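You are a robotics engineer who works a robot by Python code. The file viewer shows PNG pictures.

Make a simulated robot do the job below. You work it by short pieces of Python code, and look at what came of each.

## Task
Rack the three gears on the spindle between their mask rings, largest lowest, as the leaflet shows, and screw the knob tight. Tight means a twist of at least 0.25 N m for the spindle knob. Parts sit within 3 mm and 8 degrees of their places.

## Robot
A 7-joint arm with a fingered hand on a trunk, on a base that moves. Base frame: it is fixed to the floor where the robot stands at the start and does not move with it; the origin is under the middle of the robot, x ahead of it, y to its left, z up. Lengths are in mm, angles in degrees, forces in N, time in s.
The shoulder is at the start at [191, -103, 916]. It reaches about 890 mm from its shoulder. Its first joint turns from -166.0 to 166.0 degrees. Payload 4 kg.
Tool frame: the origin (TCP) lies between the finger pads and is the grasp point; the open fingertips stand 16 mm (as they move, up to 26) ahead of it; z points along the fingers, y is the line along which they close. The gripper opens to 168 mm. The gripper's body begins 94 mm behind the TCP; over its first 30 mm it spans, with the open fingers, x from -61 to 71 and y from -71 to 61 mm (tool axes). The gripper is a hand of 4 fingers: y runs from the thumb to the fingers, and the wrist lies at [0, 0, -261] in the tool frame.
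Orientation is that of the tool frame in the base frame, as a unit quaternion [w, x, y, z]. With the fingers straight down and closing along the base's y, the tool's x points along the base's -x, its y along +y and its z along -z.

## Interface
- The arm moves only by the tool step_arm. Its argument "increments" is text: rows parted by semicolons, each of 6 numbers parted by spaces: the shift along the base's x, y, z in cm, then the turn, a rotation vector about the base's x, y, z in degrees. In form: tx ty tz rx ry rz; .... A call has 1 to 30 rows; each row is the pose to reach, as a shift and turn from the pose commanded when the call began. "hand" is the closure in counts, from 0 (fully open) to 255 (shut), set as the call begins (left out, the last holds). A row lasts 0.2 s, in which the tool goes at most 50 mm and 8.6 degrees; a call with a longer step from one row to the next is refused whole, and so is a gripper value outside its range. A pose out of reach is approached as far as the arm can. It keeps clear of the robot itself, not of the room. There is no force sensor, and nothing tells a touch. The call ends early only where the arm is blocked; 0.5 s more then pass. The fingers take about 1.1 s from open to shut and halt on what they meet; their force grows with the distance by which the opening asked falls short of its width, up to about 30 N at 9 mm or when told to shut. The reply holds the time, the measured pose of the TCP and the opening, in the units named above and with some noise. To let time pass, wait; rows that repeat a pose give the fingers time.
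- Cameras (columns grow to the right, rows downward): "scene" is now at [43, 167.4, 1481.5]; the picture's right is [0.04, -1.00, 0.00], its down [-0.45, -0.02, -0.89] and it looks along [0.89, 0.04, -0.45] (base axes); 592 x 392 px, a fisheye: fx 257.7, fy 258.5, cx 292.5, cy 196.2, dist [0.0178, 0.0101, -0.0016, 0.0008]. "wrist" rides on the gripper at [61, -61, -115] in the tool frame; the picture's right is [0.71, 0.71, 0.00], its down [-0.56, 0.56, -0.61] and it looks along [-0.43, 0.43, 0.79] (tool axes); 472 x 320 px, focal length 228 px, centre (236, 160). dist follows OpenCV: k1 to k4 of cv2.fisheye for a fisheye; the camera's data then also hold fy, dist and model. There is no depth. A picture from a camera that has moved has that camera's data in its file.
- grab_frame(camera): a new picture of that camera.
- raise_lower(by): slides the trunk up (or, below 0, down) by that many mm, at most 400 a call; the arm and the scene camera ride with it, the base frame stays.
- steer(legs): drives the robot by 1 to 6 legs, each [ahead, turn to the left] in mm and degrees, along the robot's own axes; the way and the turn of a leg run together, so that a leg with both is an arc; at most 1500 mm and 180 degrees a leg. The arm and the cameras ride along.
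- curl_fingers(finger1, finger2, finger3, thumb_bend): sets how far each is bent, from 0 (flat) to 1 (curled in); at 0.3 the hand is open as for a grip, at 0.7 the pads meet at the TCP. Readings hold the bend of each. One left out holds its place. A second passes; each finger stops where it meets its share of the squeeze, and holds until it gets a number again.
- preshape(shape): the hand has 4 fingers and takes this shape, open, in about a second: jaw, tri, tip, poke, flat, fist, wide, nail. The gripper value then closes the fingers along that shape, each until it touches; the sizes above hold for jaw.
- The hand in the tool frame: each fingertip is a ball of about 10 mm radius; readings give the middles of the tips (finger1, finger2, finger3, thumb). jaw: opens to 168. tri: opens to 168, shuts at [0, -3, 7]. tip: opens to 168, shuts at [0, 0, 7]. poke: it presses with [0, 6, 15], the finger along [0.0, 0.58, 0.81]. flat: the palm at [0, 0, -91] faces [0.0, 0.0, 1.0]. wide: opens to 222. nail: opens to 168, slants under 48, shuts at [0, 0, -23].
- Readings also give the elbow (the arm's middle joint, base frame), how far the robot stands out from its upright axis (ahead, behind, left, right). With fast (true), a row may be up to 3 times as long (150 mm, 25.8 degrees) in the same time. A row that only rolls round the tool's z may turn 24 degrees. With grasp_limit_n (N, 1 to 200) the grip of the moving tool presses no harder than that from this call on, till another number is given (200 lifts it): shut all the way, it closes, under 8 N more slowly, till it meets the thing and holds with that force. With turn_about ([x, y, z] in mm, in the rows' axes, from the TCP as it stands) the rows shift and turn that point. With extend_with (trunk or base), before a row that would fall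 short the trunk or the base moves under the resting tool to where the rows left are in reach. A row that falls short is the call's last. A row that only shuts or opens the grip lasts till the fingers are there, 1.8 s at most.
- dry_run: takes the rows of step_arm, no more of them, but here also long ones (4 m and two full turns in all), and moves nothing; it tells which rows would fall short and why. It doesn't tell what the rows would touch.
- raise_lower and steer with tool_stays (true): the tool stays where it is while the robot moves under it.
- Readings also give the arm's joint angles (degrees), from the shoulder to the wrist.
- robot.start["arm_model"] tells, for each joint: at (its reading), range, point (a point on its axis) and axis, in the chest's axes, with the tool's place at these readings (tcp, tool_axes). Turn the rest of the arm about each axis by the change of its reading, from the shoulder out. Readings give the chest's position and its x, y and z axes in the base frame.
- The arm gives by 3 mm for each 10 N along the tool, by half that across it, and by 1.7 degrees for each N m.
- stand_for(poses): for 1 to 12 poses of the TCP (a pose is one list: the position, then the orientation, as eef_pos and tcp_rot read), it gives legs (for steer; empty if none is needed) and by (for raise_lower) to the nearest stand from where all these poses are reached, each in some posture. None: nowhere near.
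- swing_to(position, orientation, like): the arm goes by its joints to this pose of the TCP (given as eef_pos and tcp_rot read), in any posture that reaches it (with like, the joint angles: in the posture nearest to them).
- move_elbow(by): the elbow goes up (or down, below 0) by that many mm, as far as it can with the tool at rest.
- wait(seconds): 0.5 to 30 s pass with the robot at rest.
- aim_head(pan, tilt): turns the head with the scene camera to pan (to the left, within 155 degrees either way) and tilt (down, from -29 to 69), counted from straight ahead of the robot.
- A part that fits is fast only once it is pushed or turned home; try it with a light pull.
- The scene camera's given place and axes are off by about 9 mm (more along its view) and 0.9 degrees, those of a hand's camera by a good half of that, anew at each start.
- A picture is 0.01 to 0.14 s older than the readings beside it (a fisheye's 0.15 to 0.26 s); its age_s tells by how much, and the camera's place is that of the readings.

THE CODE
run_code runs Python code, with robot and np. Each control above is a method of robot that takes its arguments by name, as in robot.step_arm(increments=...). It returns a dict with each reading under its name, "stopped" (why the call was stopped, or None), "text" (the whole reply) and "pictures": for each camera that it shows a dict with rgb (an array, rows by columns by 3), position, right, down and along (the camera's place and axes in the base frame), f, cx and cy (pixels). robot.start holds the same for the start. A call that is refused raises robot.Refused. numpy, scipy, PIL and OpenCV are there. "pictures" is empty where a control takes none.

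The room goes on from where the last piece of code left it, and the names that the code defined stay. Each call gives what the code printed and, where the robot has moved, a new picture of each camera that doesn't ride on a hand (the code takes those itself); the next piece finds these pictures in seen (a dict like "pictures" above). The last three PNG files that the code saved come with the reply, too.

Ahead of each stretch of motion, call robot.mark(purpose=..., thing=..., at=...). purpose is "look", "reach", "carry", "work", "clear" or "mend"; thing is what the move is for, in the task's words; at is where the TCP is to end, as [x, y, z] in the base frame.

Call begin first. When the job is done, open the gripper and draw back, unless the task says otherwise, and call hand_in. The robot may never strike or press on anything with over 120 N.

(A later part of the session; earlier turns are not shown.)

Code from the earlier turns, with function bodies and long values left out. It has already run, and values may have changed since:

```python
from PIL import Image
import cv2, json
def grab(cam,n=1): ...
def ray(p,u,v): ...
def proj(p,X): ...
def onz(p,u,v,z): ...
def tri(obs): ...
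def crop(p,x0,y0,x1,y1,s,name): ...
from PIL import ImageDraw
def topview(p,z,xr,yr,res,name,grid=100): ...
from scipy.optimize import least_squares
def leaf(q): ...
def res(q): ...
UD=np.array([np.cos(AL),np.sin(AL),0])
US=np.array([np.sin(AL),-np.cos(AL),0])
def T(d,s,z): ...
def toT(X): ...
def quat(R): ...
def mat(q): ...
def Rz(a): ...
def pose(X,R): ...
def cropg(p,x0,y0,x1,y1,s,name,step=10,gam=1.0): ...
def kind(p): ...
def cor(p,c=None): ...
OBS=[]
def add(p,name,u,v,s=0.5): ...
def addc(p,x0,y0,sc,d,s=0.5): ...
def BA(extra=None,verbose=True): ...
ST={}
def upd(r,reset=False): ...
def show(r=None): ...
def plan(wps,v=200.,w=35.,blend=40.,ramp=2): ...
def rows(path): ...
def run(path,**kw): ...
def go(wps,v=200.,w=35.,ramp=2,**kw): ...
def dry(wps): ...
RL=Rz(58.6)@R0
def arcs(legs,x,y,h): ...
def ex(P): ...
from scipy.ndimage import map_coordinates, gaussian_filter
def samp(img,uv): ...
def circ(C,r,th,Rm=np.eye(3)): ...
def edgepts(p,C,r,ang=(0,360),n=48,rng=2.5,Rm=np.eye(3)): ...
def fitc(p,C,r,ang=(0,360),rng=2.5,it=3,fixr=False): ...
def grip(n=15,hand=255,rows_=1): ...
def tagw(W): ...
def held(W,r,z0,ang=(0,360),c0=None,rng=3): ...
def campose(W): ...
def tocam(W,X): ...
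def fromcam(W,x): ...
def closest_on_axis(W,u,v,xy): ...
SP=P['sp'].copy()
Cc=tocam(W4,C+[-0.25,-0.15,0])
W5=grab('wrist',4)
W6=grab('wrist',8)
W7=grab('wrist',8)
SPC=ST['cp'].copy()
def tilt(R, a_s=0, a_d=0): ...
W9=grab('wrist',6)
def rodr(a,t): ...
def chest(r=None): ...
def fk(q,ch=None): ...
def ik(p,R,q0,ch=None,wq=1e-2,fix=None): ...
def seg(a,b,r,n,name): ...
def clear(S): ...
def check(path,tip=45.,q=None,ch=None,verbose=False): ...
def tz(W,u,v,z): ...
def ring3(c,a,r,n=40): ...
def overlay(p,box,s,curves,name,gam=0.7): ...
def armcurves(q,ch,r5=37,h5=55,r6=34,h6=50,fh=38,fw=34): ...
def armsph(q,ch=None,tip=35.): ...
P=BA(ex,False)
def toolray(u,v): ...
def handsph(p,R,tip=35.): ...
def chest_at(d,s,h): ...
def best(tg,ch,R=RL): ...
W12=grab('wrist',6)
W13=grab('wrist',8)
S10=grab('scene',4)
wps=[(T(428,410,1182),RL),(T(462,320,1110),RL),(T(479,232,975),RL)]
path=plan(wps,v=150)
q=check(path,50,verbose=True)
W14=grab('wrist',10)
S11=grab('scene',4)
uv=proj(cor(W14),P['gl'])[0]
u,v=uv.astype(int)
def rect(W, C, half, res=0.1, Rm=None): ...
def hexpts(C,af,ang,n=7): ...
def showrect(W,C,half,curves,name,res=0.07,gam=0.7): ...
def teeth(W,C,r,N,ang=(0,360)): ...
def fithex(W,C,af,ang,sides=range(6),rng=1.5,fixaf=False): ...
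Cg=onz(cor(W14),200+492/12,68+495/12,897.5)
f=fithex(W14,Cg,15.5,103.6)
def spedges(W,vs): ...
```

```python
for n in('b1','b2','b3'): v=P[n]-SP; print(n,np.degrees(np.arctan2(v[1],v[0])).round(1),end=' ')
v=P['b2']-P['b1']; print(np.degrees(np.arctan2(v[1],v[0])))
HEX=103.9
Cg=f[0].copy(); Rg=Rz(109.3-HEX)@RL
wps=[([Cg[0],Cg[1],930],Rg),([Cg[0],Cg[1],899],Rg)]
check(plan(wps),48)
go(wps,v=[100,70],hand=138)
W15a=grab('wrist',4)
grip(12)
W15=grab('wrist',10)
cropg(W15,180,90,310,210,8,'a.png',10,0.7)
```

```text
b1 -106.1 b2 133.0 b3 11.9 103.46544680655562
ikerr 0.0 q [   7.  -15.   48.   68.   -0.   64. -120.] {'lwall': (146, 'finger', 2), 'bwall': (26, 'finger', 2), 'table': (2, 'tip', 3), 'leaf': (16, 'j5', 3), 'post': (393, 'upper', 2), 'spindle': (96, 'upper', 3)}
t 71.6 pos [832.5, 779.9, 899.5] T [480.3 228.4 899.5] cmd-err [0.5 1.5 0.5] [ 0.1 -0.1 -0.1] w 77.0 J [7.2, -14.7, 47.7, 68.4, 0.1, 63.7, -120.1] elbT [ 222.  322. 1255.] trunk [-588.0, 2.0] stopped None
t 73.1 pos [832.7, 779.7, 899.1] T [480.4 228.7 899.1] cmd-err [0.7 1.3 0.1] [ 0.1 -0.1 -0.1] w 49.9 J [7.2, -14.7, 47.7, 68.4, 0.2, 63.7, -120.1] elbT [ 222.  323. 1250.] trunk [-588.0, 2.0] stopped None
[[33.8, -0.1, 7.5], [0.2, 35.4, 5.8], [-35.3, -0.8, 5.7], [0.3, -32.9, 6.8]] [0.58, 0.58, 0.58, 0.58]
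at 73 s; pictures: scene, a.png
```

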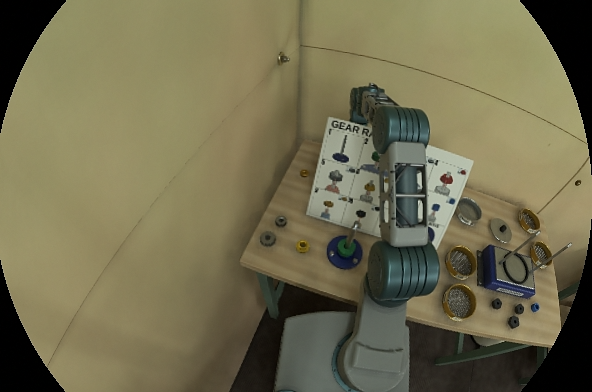

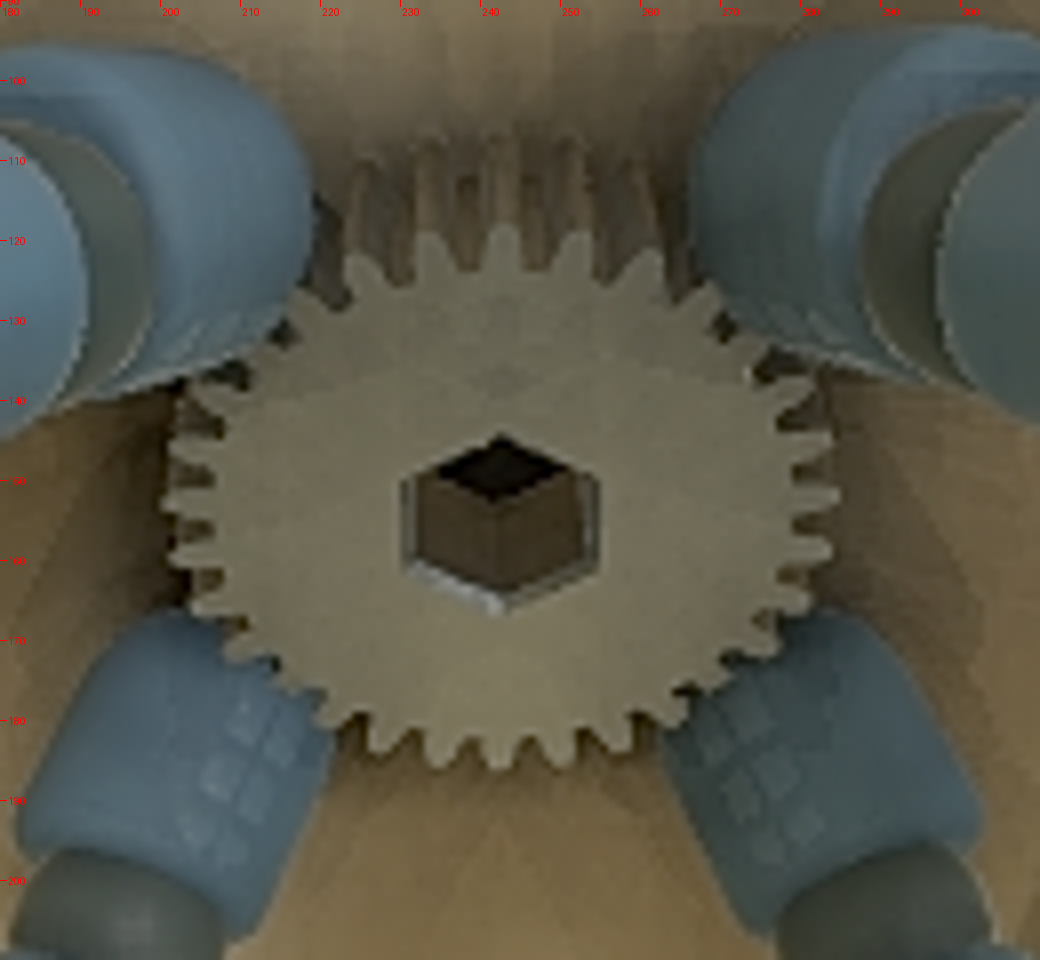

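```python
def meas_gear(W,z,N,rt,ang0,c0=None):
    c=onz(cor(W),242.5,156,z) if c0 is None else c0
    f=fithex(W,c,16.0,ang0,sides=(0,1,2,3,4,5),rng=1.0)
    a,ph=teeth(W,f[0],rt,N); p=360/N; ph=ph+np.round((f[2]-ph)/p)*p
    return f,a,ph
f,a,ph=meas_gear(W15,897.5,30,25.7,109.3); print(f,a,ph,toT(f[0]),toT(ST['p']))
showrect(W15,f[0],34,[(hexpts(f[0],f[1],ph),'red'),(circ(f[0],27.8,np.linspace(0,6.3,60)),'red')],'a.png')
wps=[(T(480,229,960),Rg),(T(466,270,1100),RL),(T(428,330,1186),RL),(T(315,320,1186),RL),(T(134,297,1082),RL)]
path=plan(wps,v=170); check(path,36,verbose=True); print(robot.dry_run(increments=rows(path))['text'])
```

```text
(array([832.38257137, 778.61228161, 897.5       ]), np.float64(16.396304173118136), np.float64(110.1213706594728), np.float64(0.08252806774975863)) 6.751490733744739 109.28971937691472 [479.83476339 229.65641467 897.5       ] [480.39906004 228.67383566 899.1       ]
0 [480. 230. 908.] [   7.  -15.   47.   68.   -0.   65. -120.] 0.0 {'lwall': (151, 'finger'), 'bwall': (31, 'finger'), 'table': (11, 'tip'), 'leaf': (22, 'j5'), 'post': (393, 'upper'), 'spindle': (97, 'upper')}
1 [480. 229. 933.] [   7.  -14.   45.   66.   -0.   69. -120.] 0.0 {'lwall': (151, 'finger'), 'bwall': (31, 'finger'), 'table': (36, 'tip'), 'leaf': (39, 'j5'), 'post': (394, 'upper'), 'spindle': (99, 'upper')}
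2 [479. 233. 966.] [   7.  -14.   43.   64.   -0.   74. -121.] 0.0 {'lwall': (154, 'finger'), 'bwall': (31, 'finger'), 'table': (70, 'tip'), 'leaf': (63, 'j5'), 'post': (394, 'upper'), 'spindle': (101, 'upper')}
3 [476. 240. 999.] [   7.  -13.   40.   61.   -0.   78. -120.] 0.0 {'lwall': (163, 'finger'), 'bwall': (35, 'finger'), 'table': (102, 'tip'), 'leaf': (57, 'palm'), 'post': (394, 'upper'), 'spindle': (103, 'upper')}
4 [ 473.  250. 1031.] [   7.  -12.   38.   59.   -0.   83. -120.] 0.0 {'lwall': (173, 'finger'), 'bwall': (39, 'finger'), 'table': (134, 'tip'), 'leaf': (50, 'palm'), 'post': (393, 'upper'), 'spindle': (106, 'upper')}
5 [ 470.  259. 1063.] [   7.  -11.   37.   54.   -0.   89. -119.] 0.0 {'lwall': (183, 'finger'), 'bwall': (44, 'finger'), 'table': (166, 'tip'), 'leaf': (46, 'finger'), 'post': (393, 'upper'), 'spindle': (107, 'upper')}
6 [ 465.  270. 1094.] [   7.   -9.   36.   50.    0.   95. -119.] 0.0 {'lwall': (196, 'finger'), 'bwall': (49, 'finger'), 'table': (182, 'upper'), 'leaf': (34, 'finger'), 'post': (393, 'upper'), 'spindle': (108, 'upper')}
7 [ 456.  286. 1122.] [   7.   -9.   34.   47.    0.   99. -121.] 0.0 {'lwall': (211, 'finger'), 'bwall': (58, 'finger'), 'table': (182, 'upper'), 'leaf': (30, 'finger'), 'post': (391, 'upper'), 'spindle': (111, 'upper')}
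8 [ 445.  304. 1148.] [   8.   -8.   31.   46.    0.  103. -122.] 0.0 {'lwall': (229, 'finger'), 'bwall': (70, 'finger'), 'table': (182, 'upper'), 'leaf': (34, 'tip'), 'post': (387, 'upper'), 'spindle': (115, 'upper')}
9 [ 431.  320. 1172.] [   9.   -8.   28.   45.    0.  106. -123.] 0.0 {'lwall': (246, 'finger'), 'bwall': (83, 'finger'), 'table': (182, 'upper'), 'leaf': (31, 'tip'), 'post': (384, 'upper'), 'spindle': (119, 'upper')}
10 [ 408.  327. 1185.] [  10.   -9.   22.   52.    0.  106. -123.] 0.0 {'lwall': (253, 'finger'), 'bwall': (106, 'finger'), 'table': (182, 'upper'), 'leaf': (24, 'tip'), 'post': (383, 'upper'), 'spindle': (122, 'upper')}
11 [ 376.  325. 1186.] [  11.  -11.   13.   65.    0.  102. -122.] 0.0 {'lwall': (251, 'finger'), 'bwall': (139, 'finger'), 'table': (182, 'upper'), 'leaf': (27, 'tip'), 'post': (385, 'upper'), 'spindle': (122, 'upper')}
12 [ 342.  322. 1186.] [  10.  -12.    5.   75.    0.  100. -120.] 0.0 {'lwall': (248, 'finger'), 'bwall': (172, 'finger'), 'table': (182, 'upper'), 'leaf': (22, 'tip'), 'post': (387, 'upper'), 'spindle': (122, 'upper')}
13 [ 310.  319. 1180.] [  10.  -14.   -2.   85.    0.   98. -118.] 0.0 {'lwall': (245, 'finger'), 'bwall': (205, 'finger'), 'table': (182, 'upper'), 'leaf': (31, 'tip'), 'post': (390, 'upper'), 'spindle': (121, 'upper')}
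14 [ 280.  316. 1166.] [   9.  -15.   -9.   95.    0.   95. -116.] 0.0 {'lwall': (241, 'finger'), 'bwall': (235, 'finger'), 'table': (182, 'upper'), 'leaf': (49, 'tip'), 'post': (391, 'upper'), 'spindle': (120, 'upper')}
15 [ 251.  312. 1149.] [   8.  -17.  -16.  104.    0.   92. -114.] 0.0 {'lwall': (237, 'finger'), 'bwall': (264, 'finger'), 'table': (182, 'upper'), 'leaf': (67, 'tip'), 'post': (389, 'cam'), 'spindle': (118, 'tip')}
16 [ 222.  308. 1132.] [   7.  -18.  -22.  113.   -0.   89. -111.] 0.0 {'lwall': (234, 'finger'), 'bwall': (293, 'finger'), 'table': (182, 'upper'), 'leaf': (84, 'tip'), 'post': (386, 'cam'), 'spindle': (87, 'tip')}
17 [ 192.  304. 1116.] [   5.  -19.  -28.  120.   -0.   88. -108.] 0.0 {'lwall': (230, 'finger'), 'bwall': (322, 'finger'), 'table': (182, 'upper'), 'leaf': (101, 'tip'), 'post': (385, 'cam'), 'spindle': (58, 'tip')}
18 [ 163.  301. 1099.] [   3.  -20.  -34.  128.   -0.   87. -105.] 0.0 {'lwall': (226, 'finger'), 'bwall': (351, 'finger'), 'table': (182, 'upper'), 'leaf': (118, 'tip'), 'post': (388, 'cam'), 'spindle': (36, 'tip')}
19 [ 141.  298. 1086.] [   0.  -20.  -39.  133.   -0.   86. -102.] 0.0 {'lwall': (223, 'finger'), 'bwall': (373, 'finger'), 'table': (182, 'upper'), 'leaf': (130, 'tip'), 'post': (391, 'cam'), 'spindle': (29, 'tip')}
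20 [ 134.  297. 1082.] [  -1.  -20.  -41.  135.   -0.   86. -101.] 0.0 {'lwall': (222, 'finger'), 'bwall': (380, 'finger'), 'table': (182, 'upper'), 'leaf': (135, 'tip'), 'post': (393, 'cam'), 'spindle': (30, 'tip')}
ikerr 0.0 q [  -1.  -20.  -41.  135.   -0.   86. -101.] {'lwall': (151, 'finger', 0), 'bwall': (31, 'finger', 0), 'table': (11, 'tip', 0), 'leaf': (22, 'j5', 0), 'post': (383, 'upper', 10), 'spindle': (29, 'tip', 19)}
every row is in reach
fingertips at the last pose, as now bent (base frame): [[495.0, 604.0, 1075.0], [483.0, 651.0, 1076.0], [531.0, 663.0, 1076.0], [541.0, 616.0, 1075.0]]
at 73 s; pictures: scene, a.png
```

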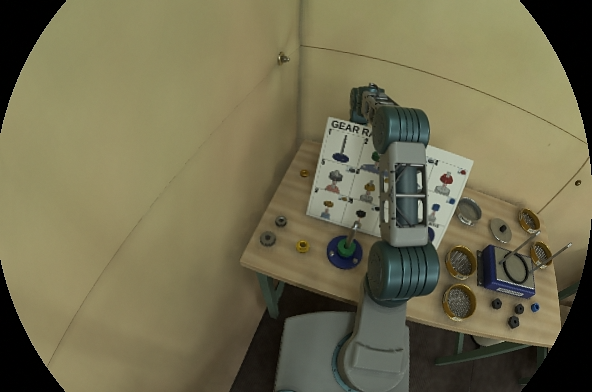

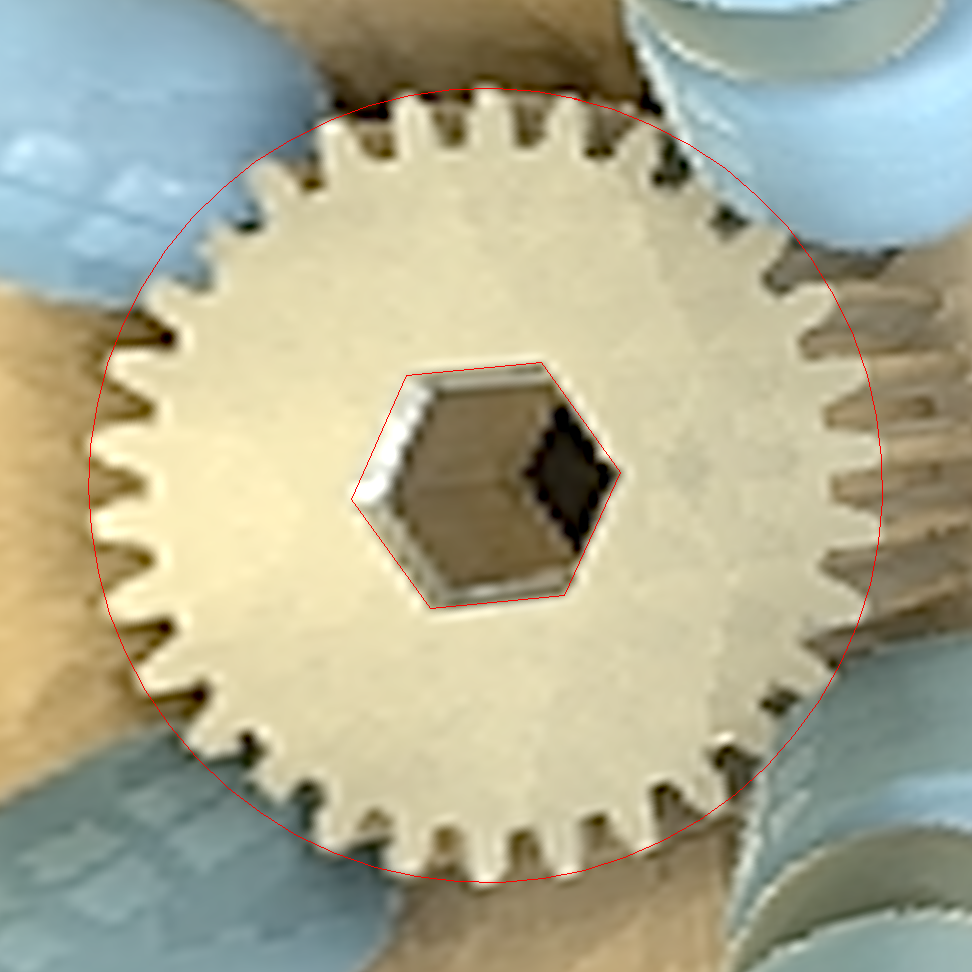

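```python
print(robot.dry_run(increments=rows(path+[(T(134,295,z),RL) for z in (1050,1020,990,957)]))['text'])
SP=P['sp'].copy(); print(toT(SP),toT(SPC))
Gc=tocam(W15,f[0])
robot.mark(purpose="carry",thing="large gear",at=[513,634,957])
wps=[(T(480,229,960),Rg),(T(466,270,1100),RL),(T(428,330,1186),RL),(T(315,320,1186),RL),(T(135,294.5,1095),RL),(T(135,294.5,1068),RL)]
go(wps,v=[150,170,170,170,170,100])
W16=grab('wrist',10); S12=grab('scene',4)
print('err',toT(SP)-toT(fromcam(W16,Gc)))
cropg(W16,170,30,320,200,6,'a.png',10,0.7)
```

```text
every row is in reach
fingertips at the last pose, as now bent (base frame): [[495.0, 606.0, 950.0], [482.0, 653.0, 951.0], [531.0, 665.0, 951.0], [541.0, 618.0, 950.0]]
[ 133.84943615  295.20606474 1042.20777842] [ 135.93768449  294.62899077 1031.43199386]
t 78.1 pos [513.2, 635.5, 1068.9] T [ 136.   293.7 1068.9] cmd-err [0.7 1.  0.9] [-0.1 -0.1 -0.2] w 49.9 J [-2.3, -18.0, -40.2, 136.7, 0.8, 83.5, -102.4] elbT [-108.  450. 1329.] trunk [-588.0, 2.0] stopped None
err [ -2.56432567   1.15974484 -26.14449727]
at 78 s; pictures: scene, a.png
```

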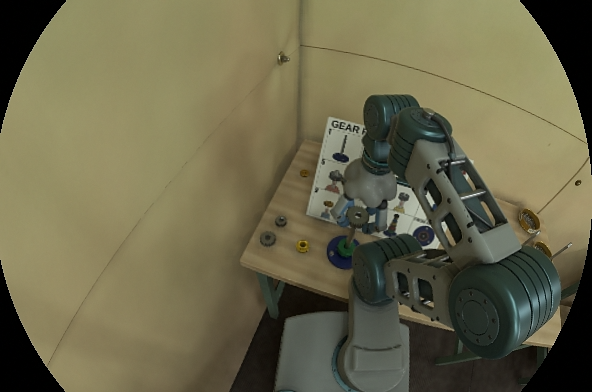

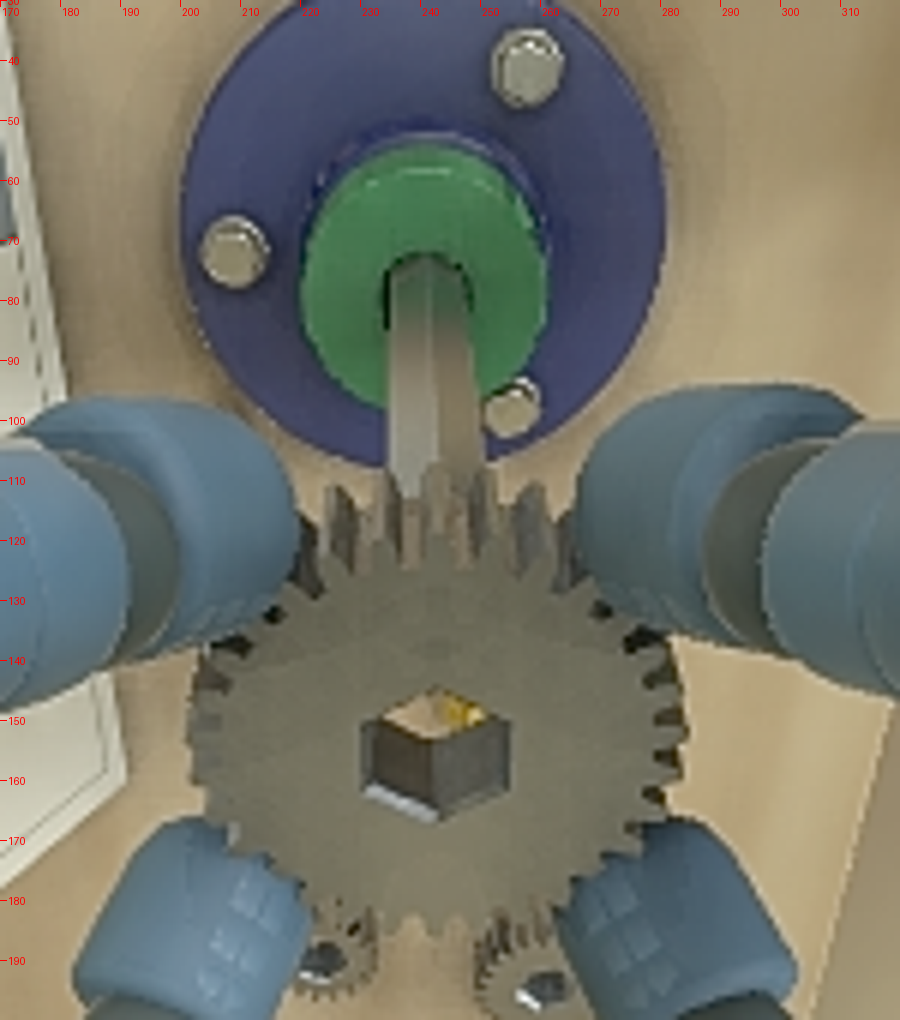

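```python
def flange(W,z=888.,angs=((-15,45),(160,220))):
    q=cor(W); C=np.array([SP[0],SP[1],z]); r=50.
    for it in range(3):
        e=np.concatenate([edgepts(W,C,r,a,n=24,rng=3 if it==0 else 1.5) for a in angs])
        X=np.array([onz(q,u,v,z) for u,v in e])
        s=least_squares(lambda x: np.hypot(X[:,0]-x[0],X[:,1]-x[1])-x[2],[C[0],C[1],r],loss='soft_l1',f_scale=0.2); C[:2]=s.x[:2]; r=s.x[2]
    return toT(C)[:2].round(2),round(r,2),np.median(np.abs(s.fun)).round(2)
def bolt(W,n):
    q=cor(W); uv=proj(q,P[n])[0]; u,v=np.round(uv).astype(int); R=int(np.ceil(228*11/np.linalg.norm(P[n]-q['position'])))+2
    a=W['rgbf'][v-R:v+R+1,u-R:u+R+1]; m=np.clip(((a[...,0]+a[...,1])/2/a[...,2]-0.72)/0.2,0,1)
    yy,xx=np.mgrid[v-R:v+R+1,u-R:u+R+1]+0.5; c=uv.copy()
    for i in range(4):
        w=m*(np.hypot(xx-c[0],yy-c[1])<R-2.2); c=np.array([(w*xx).sum(),(w*yy).sum()])/w.sum()
    return toT(onz(q,c[0],c[1],892))[:2]
for nm,W in (('W5',W5),('W6',W6),('W7',W7),('W16',W16)):
    b1,b3=bolt(W,'b1'),bolt(W,'b3'); print(nm,flange(W),b1.round(2),b3.round(2),((b1+b3)/2).round(2))
print('tip W6',tz(W6,180+459/7,60+676/7,1042.2),'tip W7',tz(W7,180+454/7,60+753/7,1042.2))
print('ring W6',toT(fromcam(W6,Cc)),'ring W7',toT(fromcam(W7,Cc)),'gear',toT(fromcam(W16,Gc)))
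zg=fromcam(W16,Gc)[2]; print(meas_gear(W16,zg,30,25.7,103.9),toT(meas_gear(W16,zg,30,25.7,103.9)[0][0]))
u=np.arange(228,256,0.05)
for v in (88,104):
    pr=samp(W16['rgbf'],np.stack([u,np.full_like(u,v)],1)); g=np.linalg.norm(np.gradient(gaussian_filter(pr,(8,0)),axis=0),axis=1)
    from scipy.signal import find_peaks
    pk=find_peaks(g,height=0.8)[0]; print(v,u[pk].round(2),g[pk].round(1))
    print([toT(closest_on_axis(W16,x,v,SP[:2])).round(2) for x in [(u[pk][0]+u[pk][-1])/2]])
```

```text
W5 (array([134.12, 294.57]), np.float64(52.33), np.float64(0.19)) [113.71 329.88] [174.83 294.6 ] [144.27 312.24]
W6 (array([134.77, 296.4 ]), np.float64(52.22), np.float64(0.23)) [114.44 331.51] [175.17 296.17] [144.8  313.84]
W7 (array([134.51, 296.3 ]), np.float64(51.96), np.float64(0.15)) [114.33 330.8 ] [175.78 295.47] [145.06 313.14]
W16 (array([135.23, 295.9 ]), np.float64(51.95), np.float64(0.13)) [115.04 331.15] [176.3  295.88] [145.67 313.51]
tip W6 [ 133.8  295.  1042.2] tip W7 [ 134.   295.1 1042.2]
ring W6 [ 135.202753    296.74560351 1045.94874913] ring W7 [ 134.39353946  294.03224131 1030.73387956] gear [ 136.41376182  294.0463199  1068.35227569]
((array([ 513.60895822,  635.82570932, 1068.35227569]), np.float64(16.33910778017744), np.float64(103.59111950763595), np.float64(0.12553796487448832)), np.float64(2.6111460340386388), np.float64(103.91653354968332)) [ 136.42410706  293.48229335 1068.35227569]
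88 [234.9 242.1 249. ] [1.5 1.  1.1]
[array([134.42, 295.17, 946.06])]
104 [234.9  243.   250.95] [4.2 2.4 2.7]
[array([134.32, 295.18, 987.85])]
at 78 s; pictures: none, as the robot has not moved
```

```python
c=ST['cp']-2.0*UD+1.0*US
go([([c[0],c[1],1064],RL),([c[0],c[1],1042],RL)],v=35)
W17=grab('wrist',10)
G=fromcam(W17,Gc); print(toT(G),flange(W17),((bolt(W17,'b1')+bolt(W17,'b3'))/2-[11.03,18.4]).round(2))
m=meas_gear(W17,G[2],30,25.7,103.9); print(m,toT(m[0][0]))
cropg(W17,215,130,275,180,16,'a.png',5,0.7)
```

```text
t 79.6 pos [512.7, 635.4, 1041.3] T [ 135.4  293.7 1041.3] cmd-err [ 1.9  2.3 -0.7] [ 0.1 -0.1 -0.2] w 49.9 J [-2.2, -18.2, -40.4, 142.3, 0.3, 78.1, -102.0] elbT [-107.  453. 1326.] trunk [-588.0, 2.0] stopped None
[ 133.19672156  293.98000301 1041.41157574] (array([133.8 , 295.29]), np.float64(52.03), np.float64(0.22)) [133.01 294.13]
((array([ 510.4186413 ,  635.10535614, 1041.41157574]), np.float64(16.331240620497834), np.float64(103.42051816391842), np.float64(0.12860442726846077)), np.float64(0.7248074065162304), np.float64(104.58326509350906)) [ 133.15385806  293.43227068 1041.41157574]
at 80 s; pictures: scene, a.png
```

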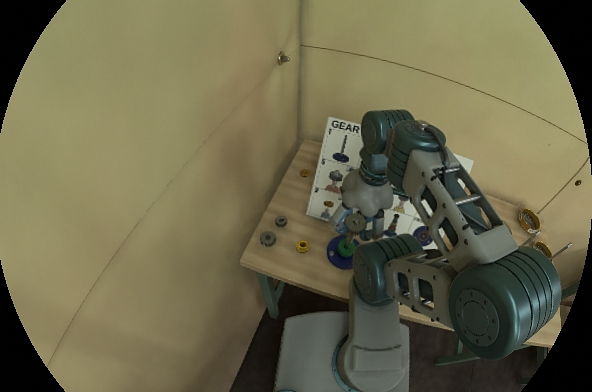

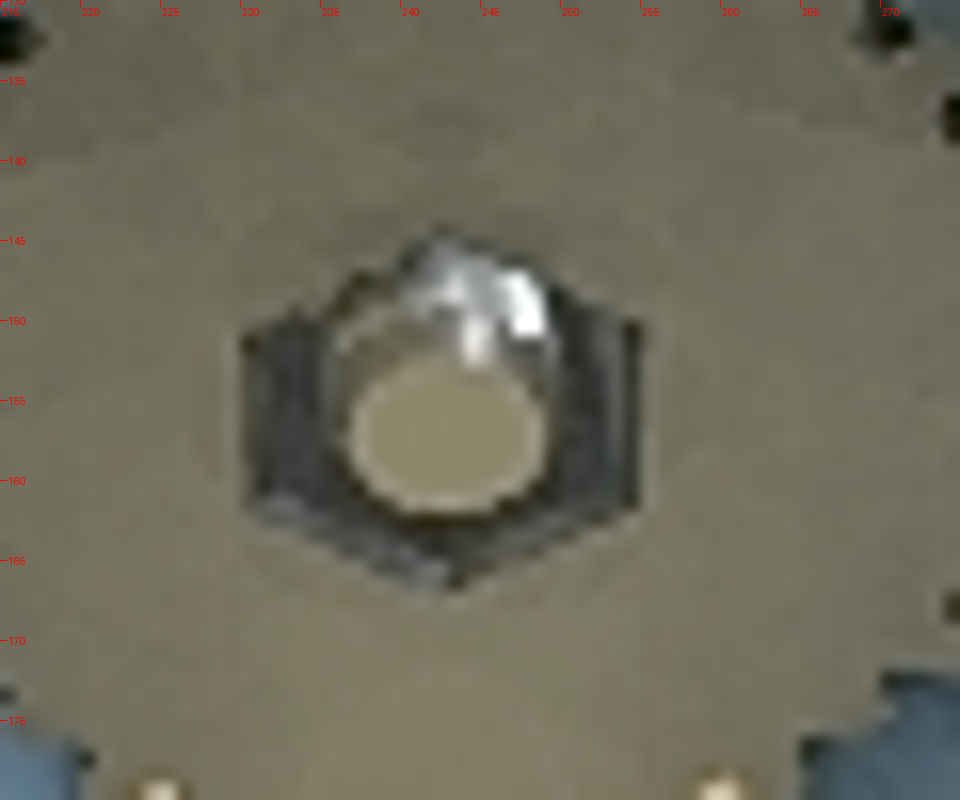

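```python
c=ST['cp'].copy()
go([([c[0],c[1],1028],RL)],v=20)
W18=grab('wrist',8)
G=fromcam(W18,Gc); print(toT(G))
m=meas_gear(W18,G[2],30,25.7,103.9); print(m,toT(m[0][0]))
cropg(W18,190,100,300,200,9,'a.png',5,0.7)
```

```text
t 81.2 pos [511.8, 632.6, 1028.8] T [ 133.9  296.2 1028.8] cmd-err [ 1.  -0.5  0.8] [-0.1 -0.2 -0.3] w 50.0 J [-2.0, -18.4, -40.4, 144.9, 0.6, 75.4, -102.1] elbT [-107.  453. 1326.] trunk [-588.0, 2.0] stopped None
[ 133.63309387  296.61188463 1028.01602068]
((array([ 511.51772824,  632.49729287, 1028.01602068]), np.float64(16.28525179508313), np.float64(106.58944024319742), np.float64(0.20493392821401368)), np.float64(0.5921273718153324), np.float64(106.87010853954)) [ 133.6088622   296.2256481  1028.01602068]
at 81 s; pictures: scene, a.png
```

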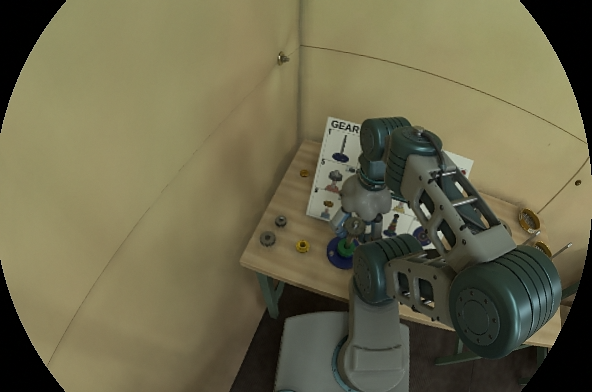

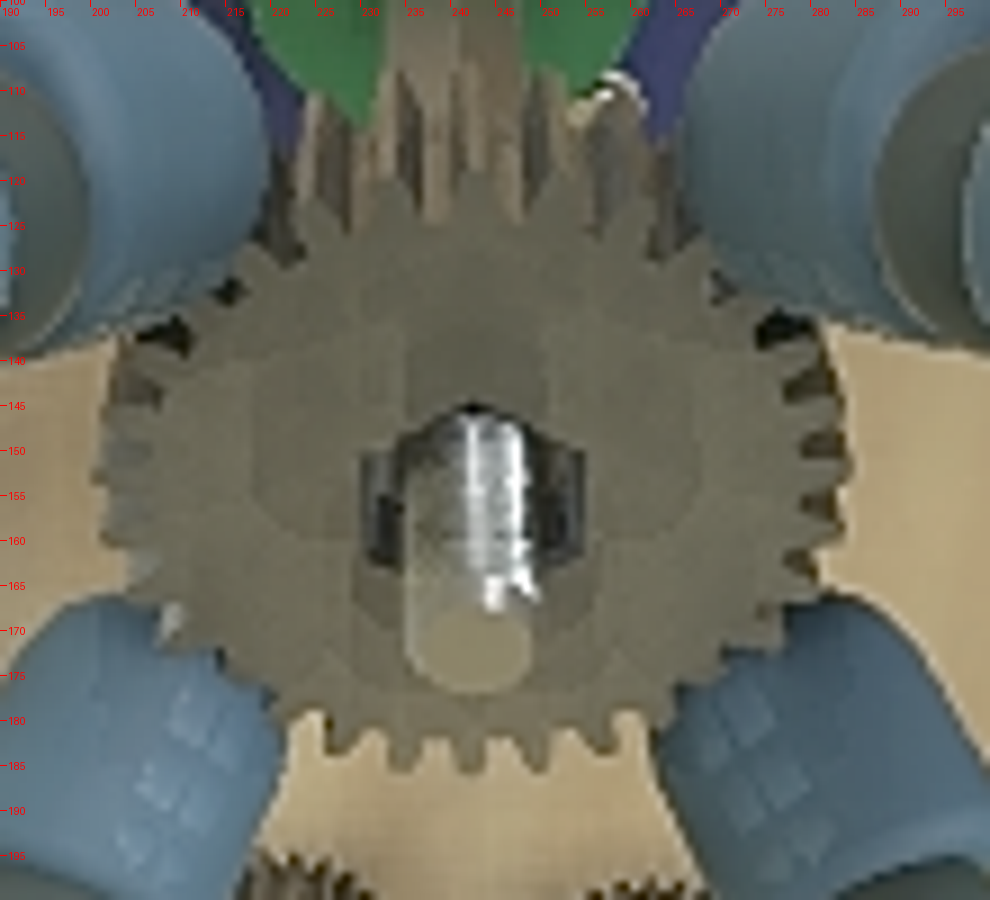

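```python
c=ST['cp'].copy()
wps=[([c[0]+0.3,c[1],957],RL)]; path=plan(wps,v=45); print(robot.dry_run(increments=rows(path))['text'])
run(path)
W19=grab('wrist',6)
cropg(W19,170,80,320,280,5,'a.png',10,0.7)
```

```text
every row is in reach
fingertips at the last pose, as now bent (base frame): [[494.0, 605.0, 951.0], [482.0, 653.0, 951.0], [530.0, 664.0, 951.0], [540.0, 617.0, 950.0]]
t 83.6 pos [511.8, 633.5, 956.0] T [134.1 295.3 956. ] cmd-err [ 0.7  0.4 -1. ] [-0.1 -0.1 -0.2] w 50.0 J [25.8, -65.7, -18.7, 146.6, 0.2, 52.1, -82.2] elbT [ -16.  494. 1363.] trunk [-588.0, 2.0] stopped None
at 84 s; pictures: scene, a.png
```

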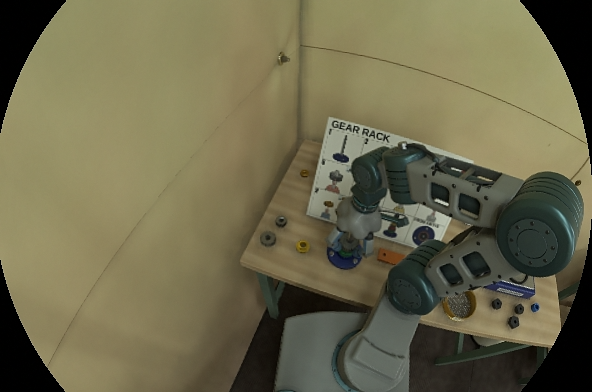

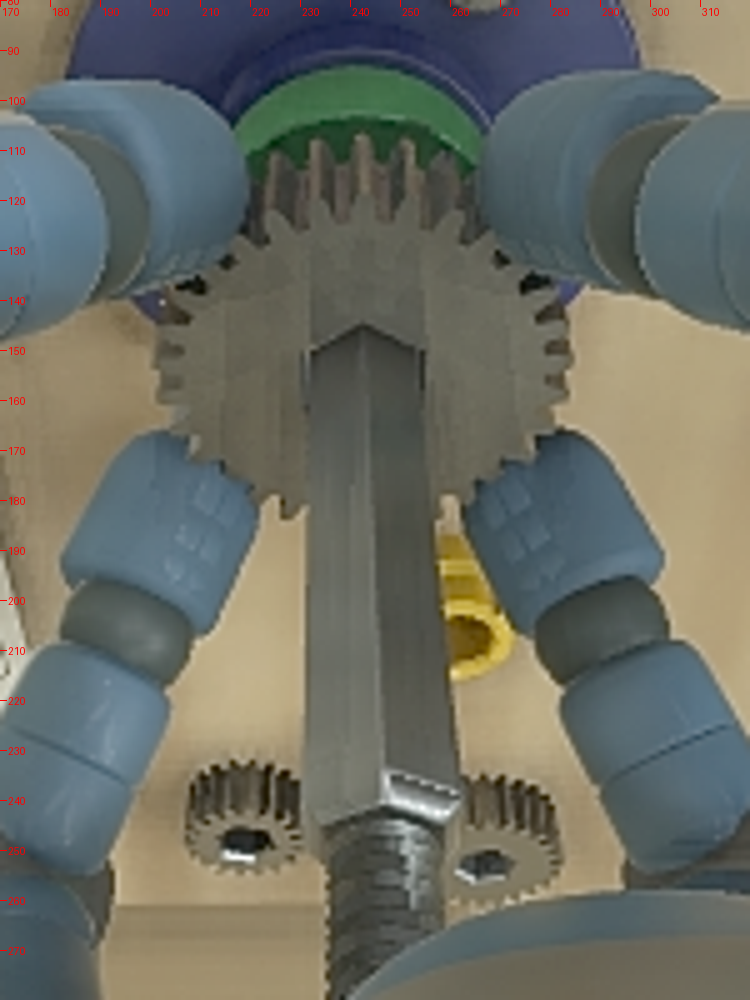

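```python
SPC=ST['cp'].copy()
robot.mark(purpose="clear",thing="large gear",at=[511,633,1095])
r=upd(robot.step_arm(increments='0 0 0 0 0 0',hand=148)); show()
W20=grab('wrist',6)
cropg(W20,170,60,320,220,6,'a.png',10,0.7)
add(W12,'red',360/3,26/3,0.7); add(W13,'red',362/3,48/3,0.7)
print(tri([(cor(o[0]),o[2],o[3]) for o in OBS if o[1]=='red']))
Cr=tri([(cor(o[0]),o[2],o[3]) for o in OBS if o[1]=='red'])[0]; print(toT(Cr))
wps=[([SPC[0],SPC[1],1100],RL),(T(300,420,1186),RL),(T(428,490,1184),RL),(T(468,525,1105),RL),(T(496,538,975),RL)]
path=plan(wps,v=190); print(len(path)); q=check(path,45); check([(T(498,538,901),RL)],40,q=q); print(robot.dry_run(increments=rows(path[:30]))['text'])
```

```text
t 84.7 pos [513.0, 634.8, 957.4] T [135.6 294.3 957.4] cmd-err [1.9 1.7 0.4] [ 0.1 -0.1 -0.2] w 70.3 J [25.7, -65.7, -18.9, 146.6, 0.1, 52.3, -82.2] elbT [ -16.  491. 1361.] trunk [-588.0, 2.0] stopped None
(array([923.2413839 , 487.1233394 , 897.67301578]), [array([-0.2, -0.3]), array([-0.1,  0.5]), array([ 0.3, -0.9]), array([-0.1,  0.6])])
[499.60465991 534.33703177 897.67301578]
22
ikerr 0.0 q [  43.  -26.   46.   56.   -0.   78. -139.] {'lwall': (218, 'finger', 0), 'bwall': (15, 'finger', 21), 'table': (70, 'tip', 0), 'leaf': (21, 'tip', 13), 'post': (241, 'elbow', 21), 'spindle': (13, 'palm', 0)}
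ikerr 0.0 q [  45.  -28.   52.   61.   -0.   67. -139.] {'lwall': (441, 'elbow', 0), 'bwall': (15, 'finger', 0), 'table': (5, 'tip', 0), 'leaf': (22, 'j5', 0), 'post': (227, 'elbow', 0), 'spindle': (198, 'upper', 0)}
every row is in reach
fingertips at the last pose, as now bent (base frame): [[898.0, 446.0, 968.0], [884.0, 507.0, 968.0], [945.0, 522.0, 968.0], [960.0, 461.0, 968.0]]
at 85 s; pictures: scene, a.png
```

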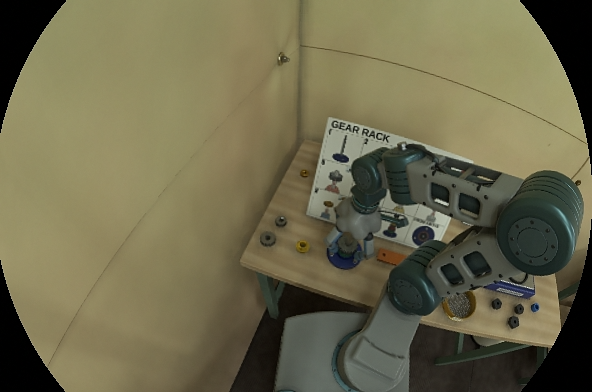

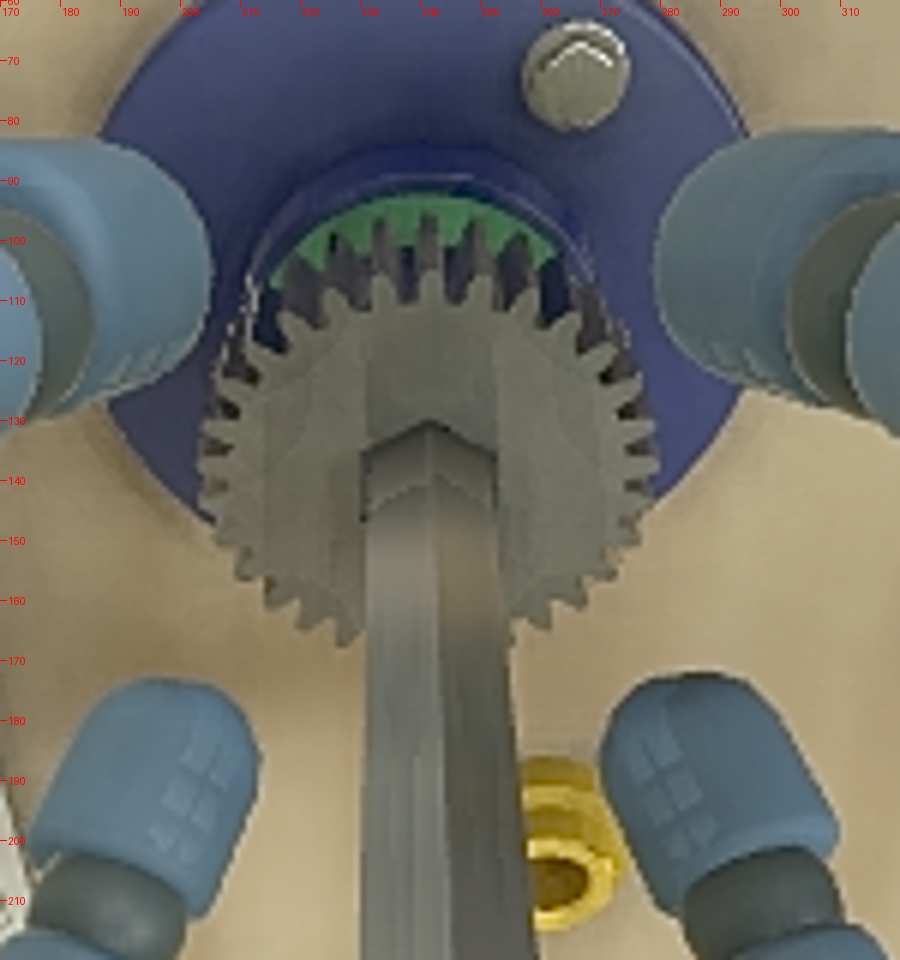

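```python
print('gear top z',closest_on_axis(W20,170+428/6,60+421/6,(SP+9.4*US)[:2]),'green top z',closest_on_axis(W9,160+410/5,60+287/5,(SP+8.9*US)[:2]))
robot.mark(purpose="reach",thing="red mask ring",at=T(499,535,900).round().tolist())
wps=[([SPC[0],SPC[1],1100],RL),(T(300,420,1186),RL),(T(428,490,1184),RL),(T(468,523,1105),RL),(T(495,535,965),RL)]
go(wps,v=190)
W21=grab('wrist',10)
cropg(W21,0,0,472,320,3,'a.png',20)
u,v=proj(cor(W21),Cr)[0].astype(int)
cropg(W21,u-40,v-42,u+40,v+38,12,'b.png',10,0.7)
```

```text
gear top z [515.07631494 624.77910744 935.5577734 ] green top z [513.84601744 624.9666588  919.7835914 ]
t 89.6 pos [922.0, 488.2, 963.8] T [498.7 533.  963.8] cmd-err [ 3.1  2.8 -1.2] [ 0.   0.  -0.2] w 71.2 J [46.1, -30.2, 48.1, 54.5, 0.2, 77.4, -138.1] elbT [ 213.  518. 1252.] trunk [-588.0, 2.0] stopped None
at 90 s; pictures: scene, a.png, b.png
```

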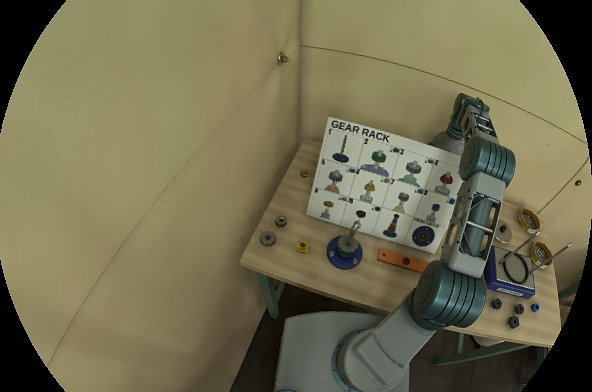

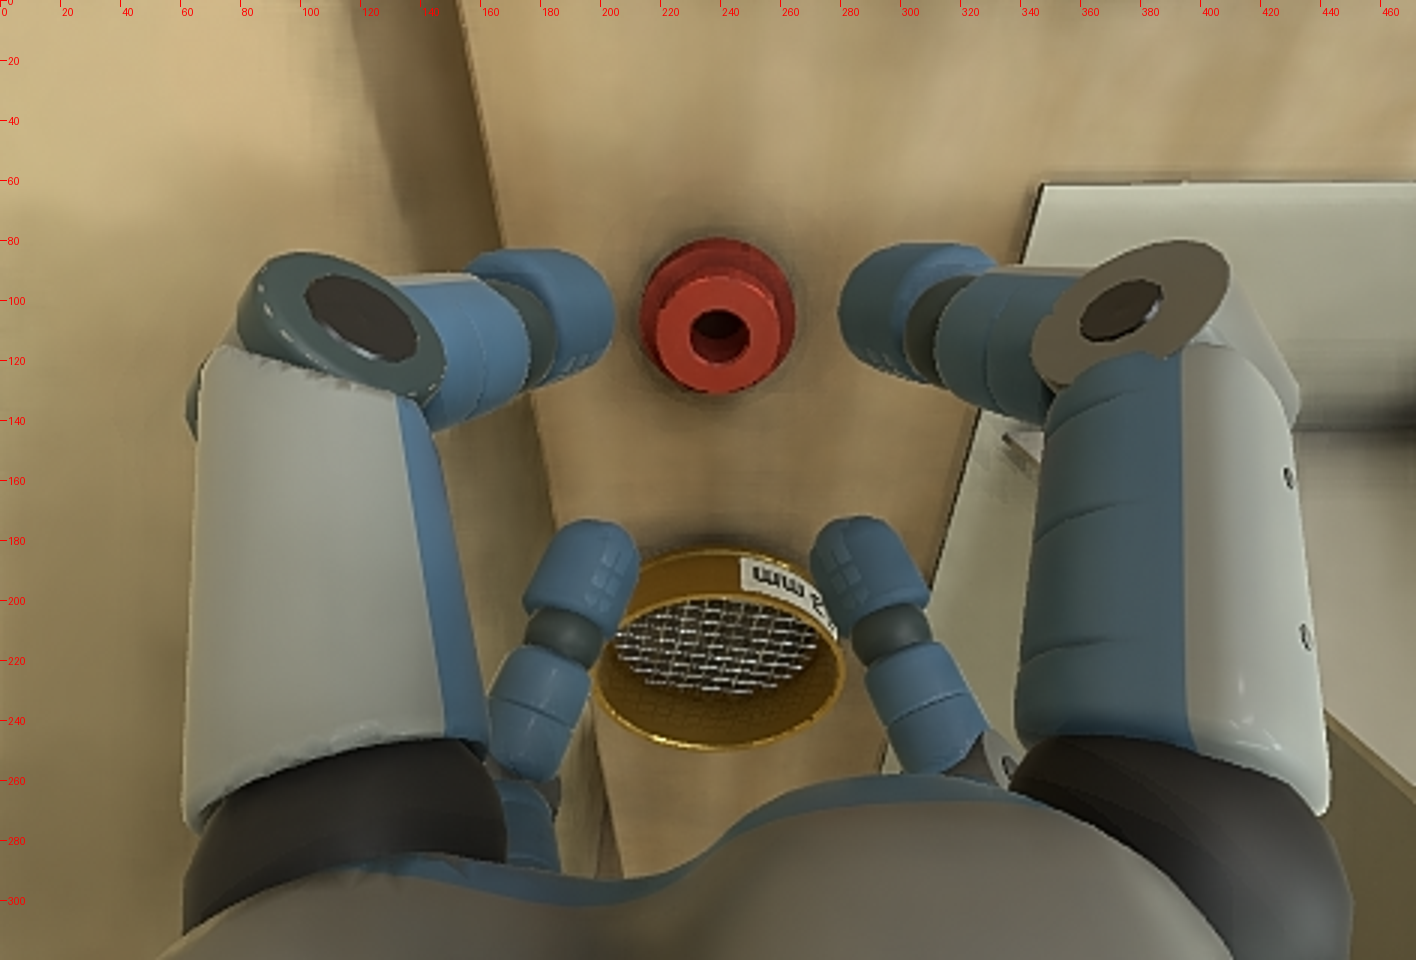

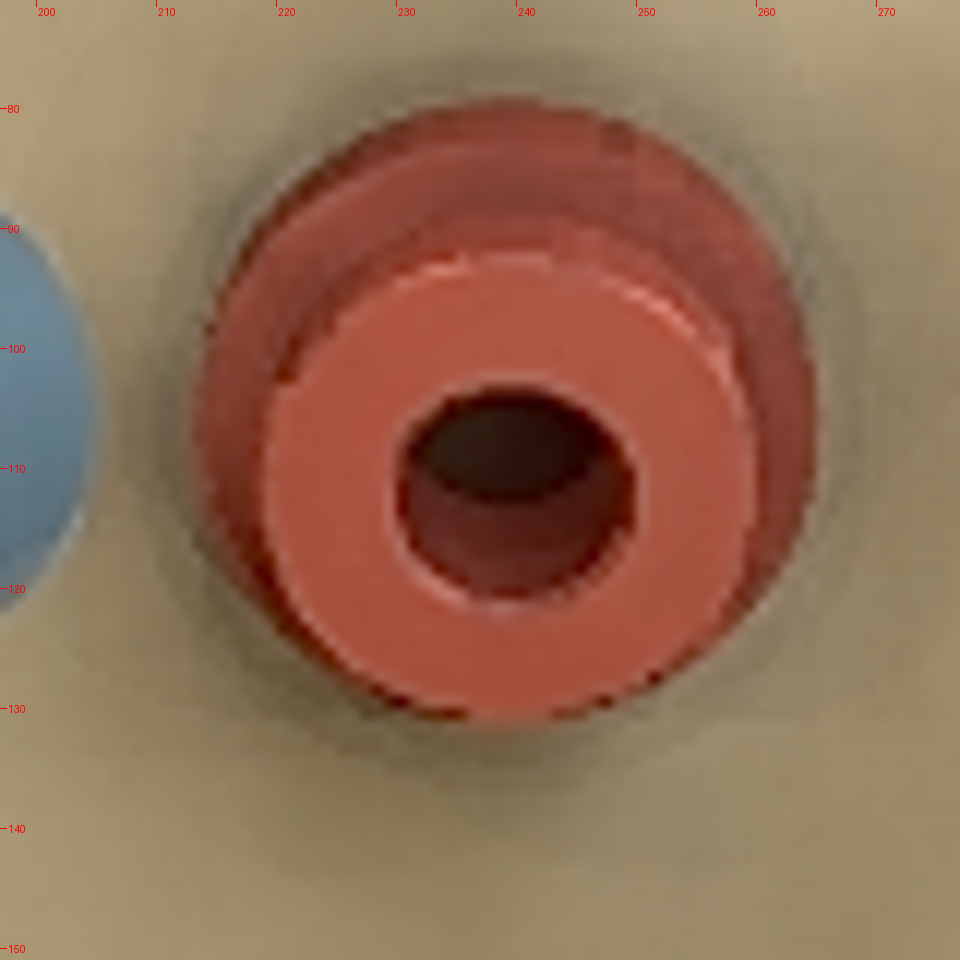

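```python
print(Cc,Gc)
HC=(Cc+Gc)/2
def offs(W,C): return toT(C)-toT(fromcam(W,HC))
c0=onz(cor(W21),239.7,112,897.5); fr=fitc(W21,c0,18.4); print(fr,fitc(W21,c0,8.8),toT(fr[0]))
o=offs(W21,fr[0]); print(o)
c=ST['cp']+o[0]*UD+o[1]*US
wps=[([c[0],c[1],930],RL),([c[0],c[1],896.5],RL)]
check(plan(wps),42)
go(wps,v=[100,60],hand=156)
W22a=grab('wrist',4); 
grip(12)
W22=grab('wrist',10)
cropg(W22a,180,90,310,210,6,'a.png',10,0.7)
cropg(W22,180,90,310,210,6,'b.png',10,0.7)
```

```text
[  5.13287302  -1.43258524 152.70880166] [  4.32996579  -2.62538298 151.50582992]
(array([921.23042192, 486.17278256, 897.5       ]), np.float64(18.740790523913628), np.float64(0.23285509689036132), array([239.60009422, 112.62278114])) (array([921.24580148, 485.81491568, 897.5       ]), np.float64(8.710024319041791), np.float64(0.1183448496719528), array([239.67758782, 112.25997345])) [497.42656735 534.7880741  897.5       ]
[  1.49097312   0.37998446 -65.36348269]
ikerr 0.0 q [  48.  -33.   53.   60.   -0.   68. -138.] {'lwall': (442, 'elbow', 0), 'bwall': (16, 'finger', 1), 'table': (0, 'tip', 3), 'leaf': (17, 'j5', 3), 'post': (222, 'elbow', 3), 'spindle': (204, 'upper', 0)}
t 91.1 pos [922.3, 485.9, 897.7] T [498.4 535.3 897.7] cmd-err [1.8 0.5 1.2] [ 0.   0.  -0.2] w 66.1 J [47.5, -31.9, 52.9, 59.4, 0.1, 67.7, -137.7] elbT [ 217.  522. 1233.] trunk [-588.0, 2.0] stopped None
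t 92.3 pos [921.3, 486.5, 898.5] T [497.6 534.5 898.5] cmd-err [0.8 1.1 2. ] [ 0.1 -0.1 -0. ] w 37.6 J [47.5, -32.0, 52.7, 59.5, 0.2, 67.6, -137.8] elbT [ 219.  519. 1235.] trunk [-588.0, 2.0] stopped None
[[30.8, 0.3, 7.6], [0.5, 31.5, 7.4], [-31.7, -0.2, 7.7], [0.3, -30.5, 8.6]] [0.6, 0.59, 0.59, 0.61]
at 92 s; pictures: scene, a.png, b.png
```

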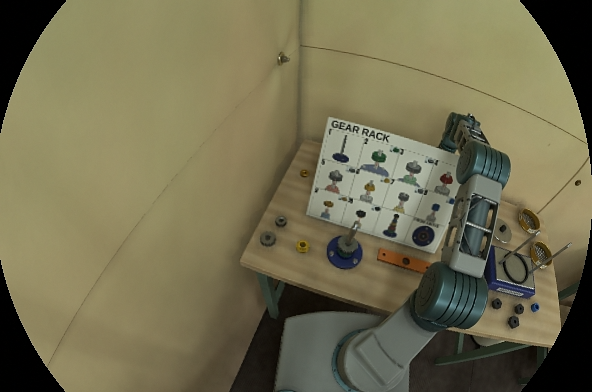

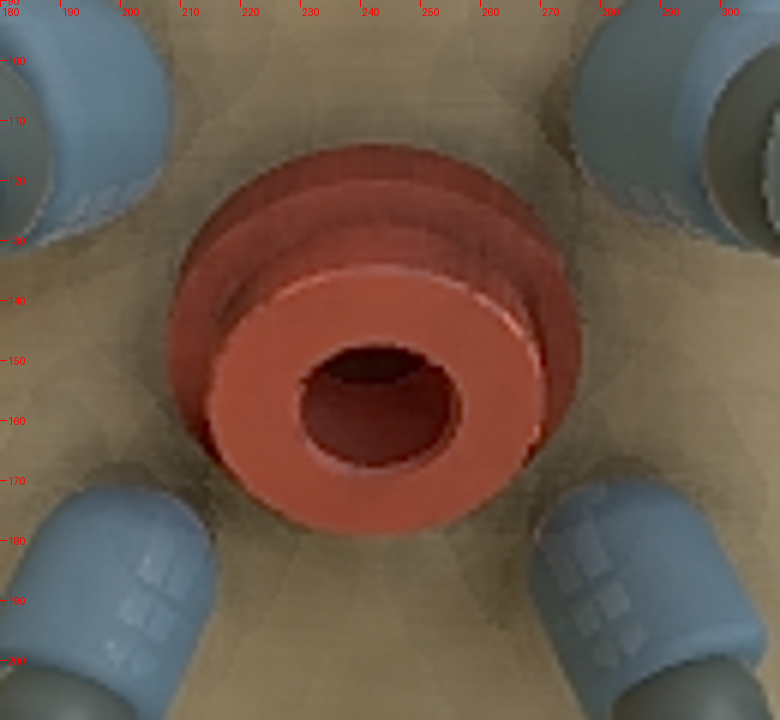

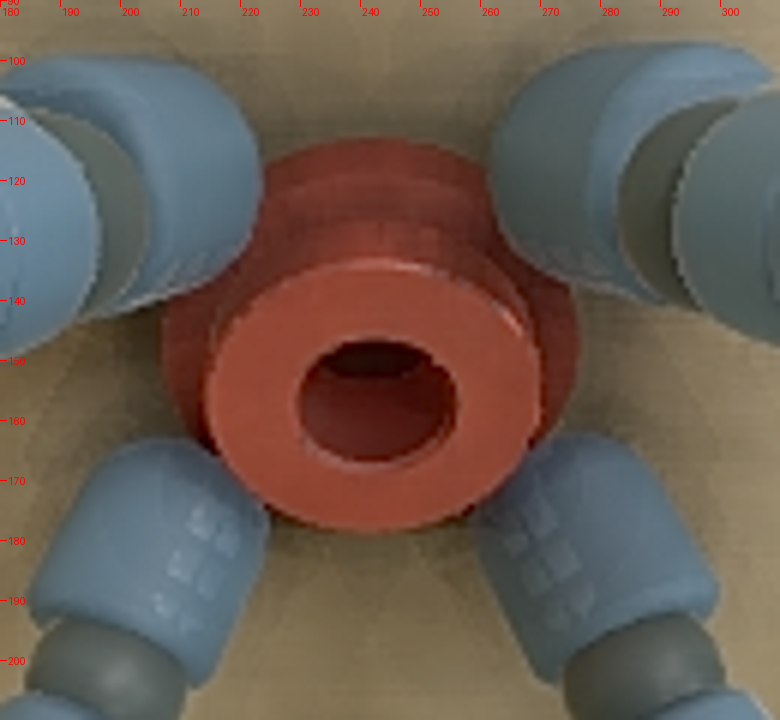

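```python
robot.mark(purpose="carry",thing="red mask ring",at=[511,633,957])
c=ST['cp'].copy()
r=go([(c+[0,0,22],RL)],v=40); print(r['fingertips'])
W23=grab('wrist',10)
cropg(W23,180,90,310,210,6,'b.png',10,0.7)
```

```text
t 93.6 pos [920.8, 486.3, 918.6] T [497.  534.6 918.6] cmd-err [0.3 0.9 0.1] [ 0.  0. -0.] w 37.8 J [47.2, -31.5, 50.6, 59.2, 0.1, 70.1, -137.9] elbT [ 217.  518. 1245.] trunk [-588.0, 2.0] stopped None
[[24.4, 0.1, 4.7], [0.0, 25.0, 5.5], [-25.1, -0.1, 5.8], [0.1, -23.8, 4.3]]
at 94 s; pictures: scene, b.png
```

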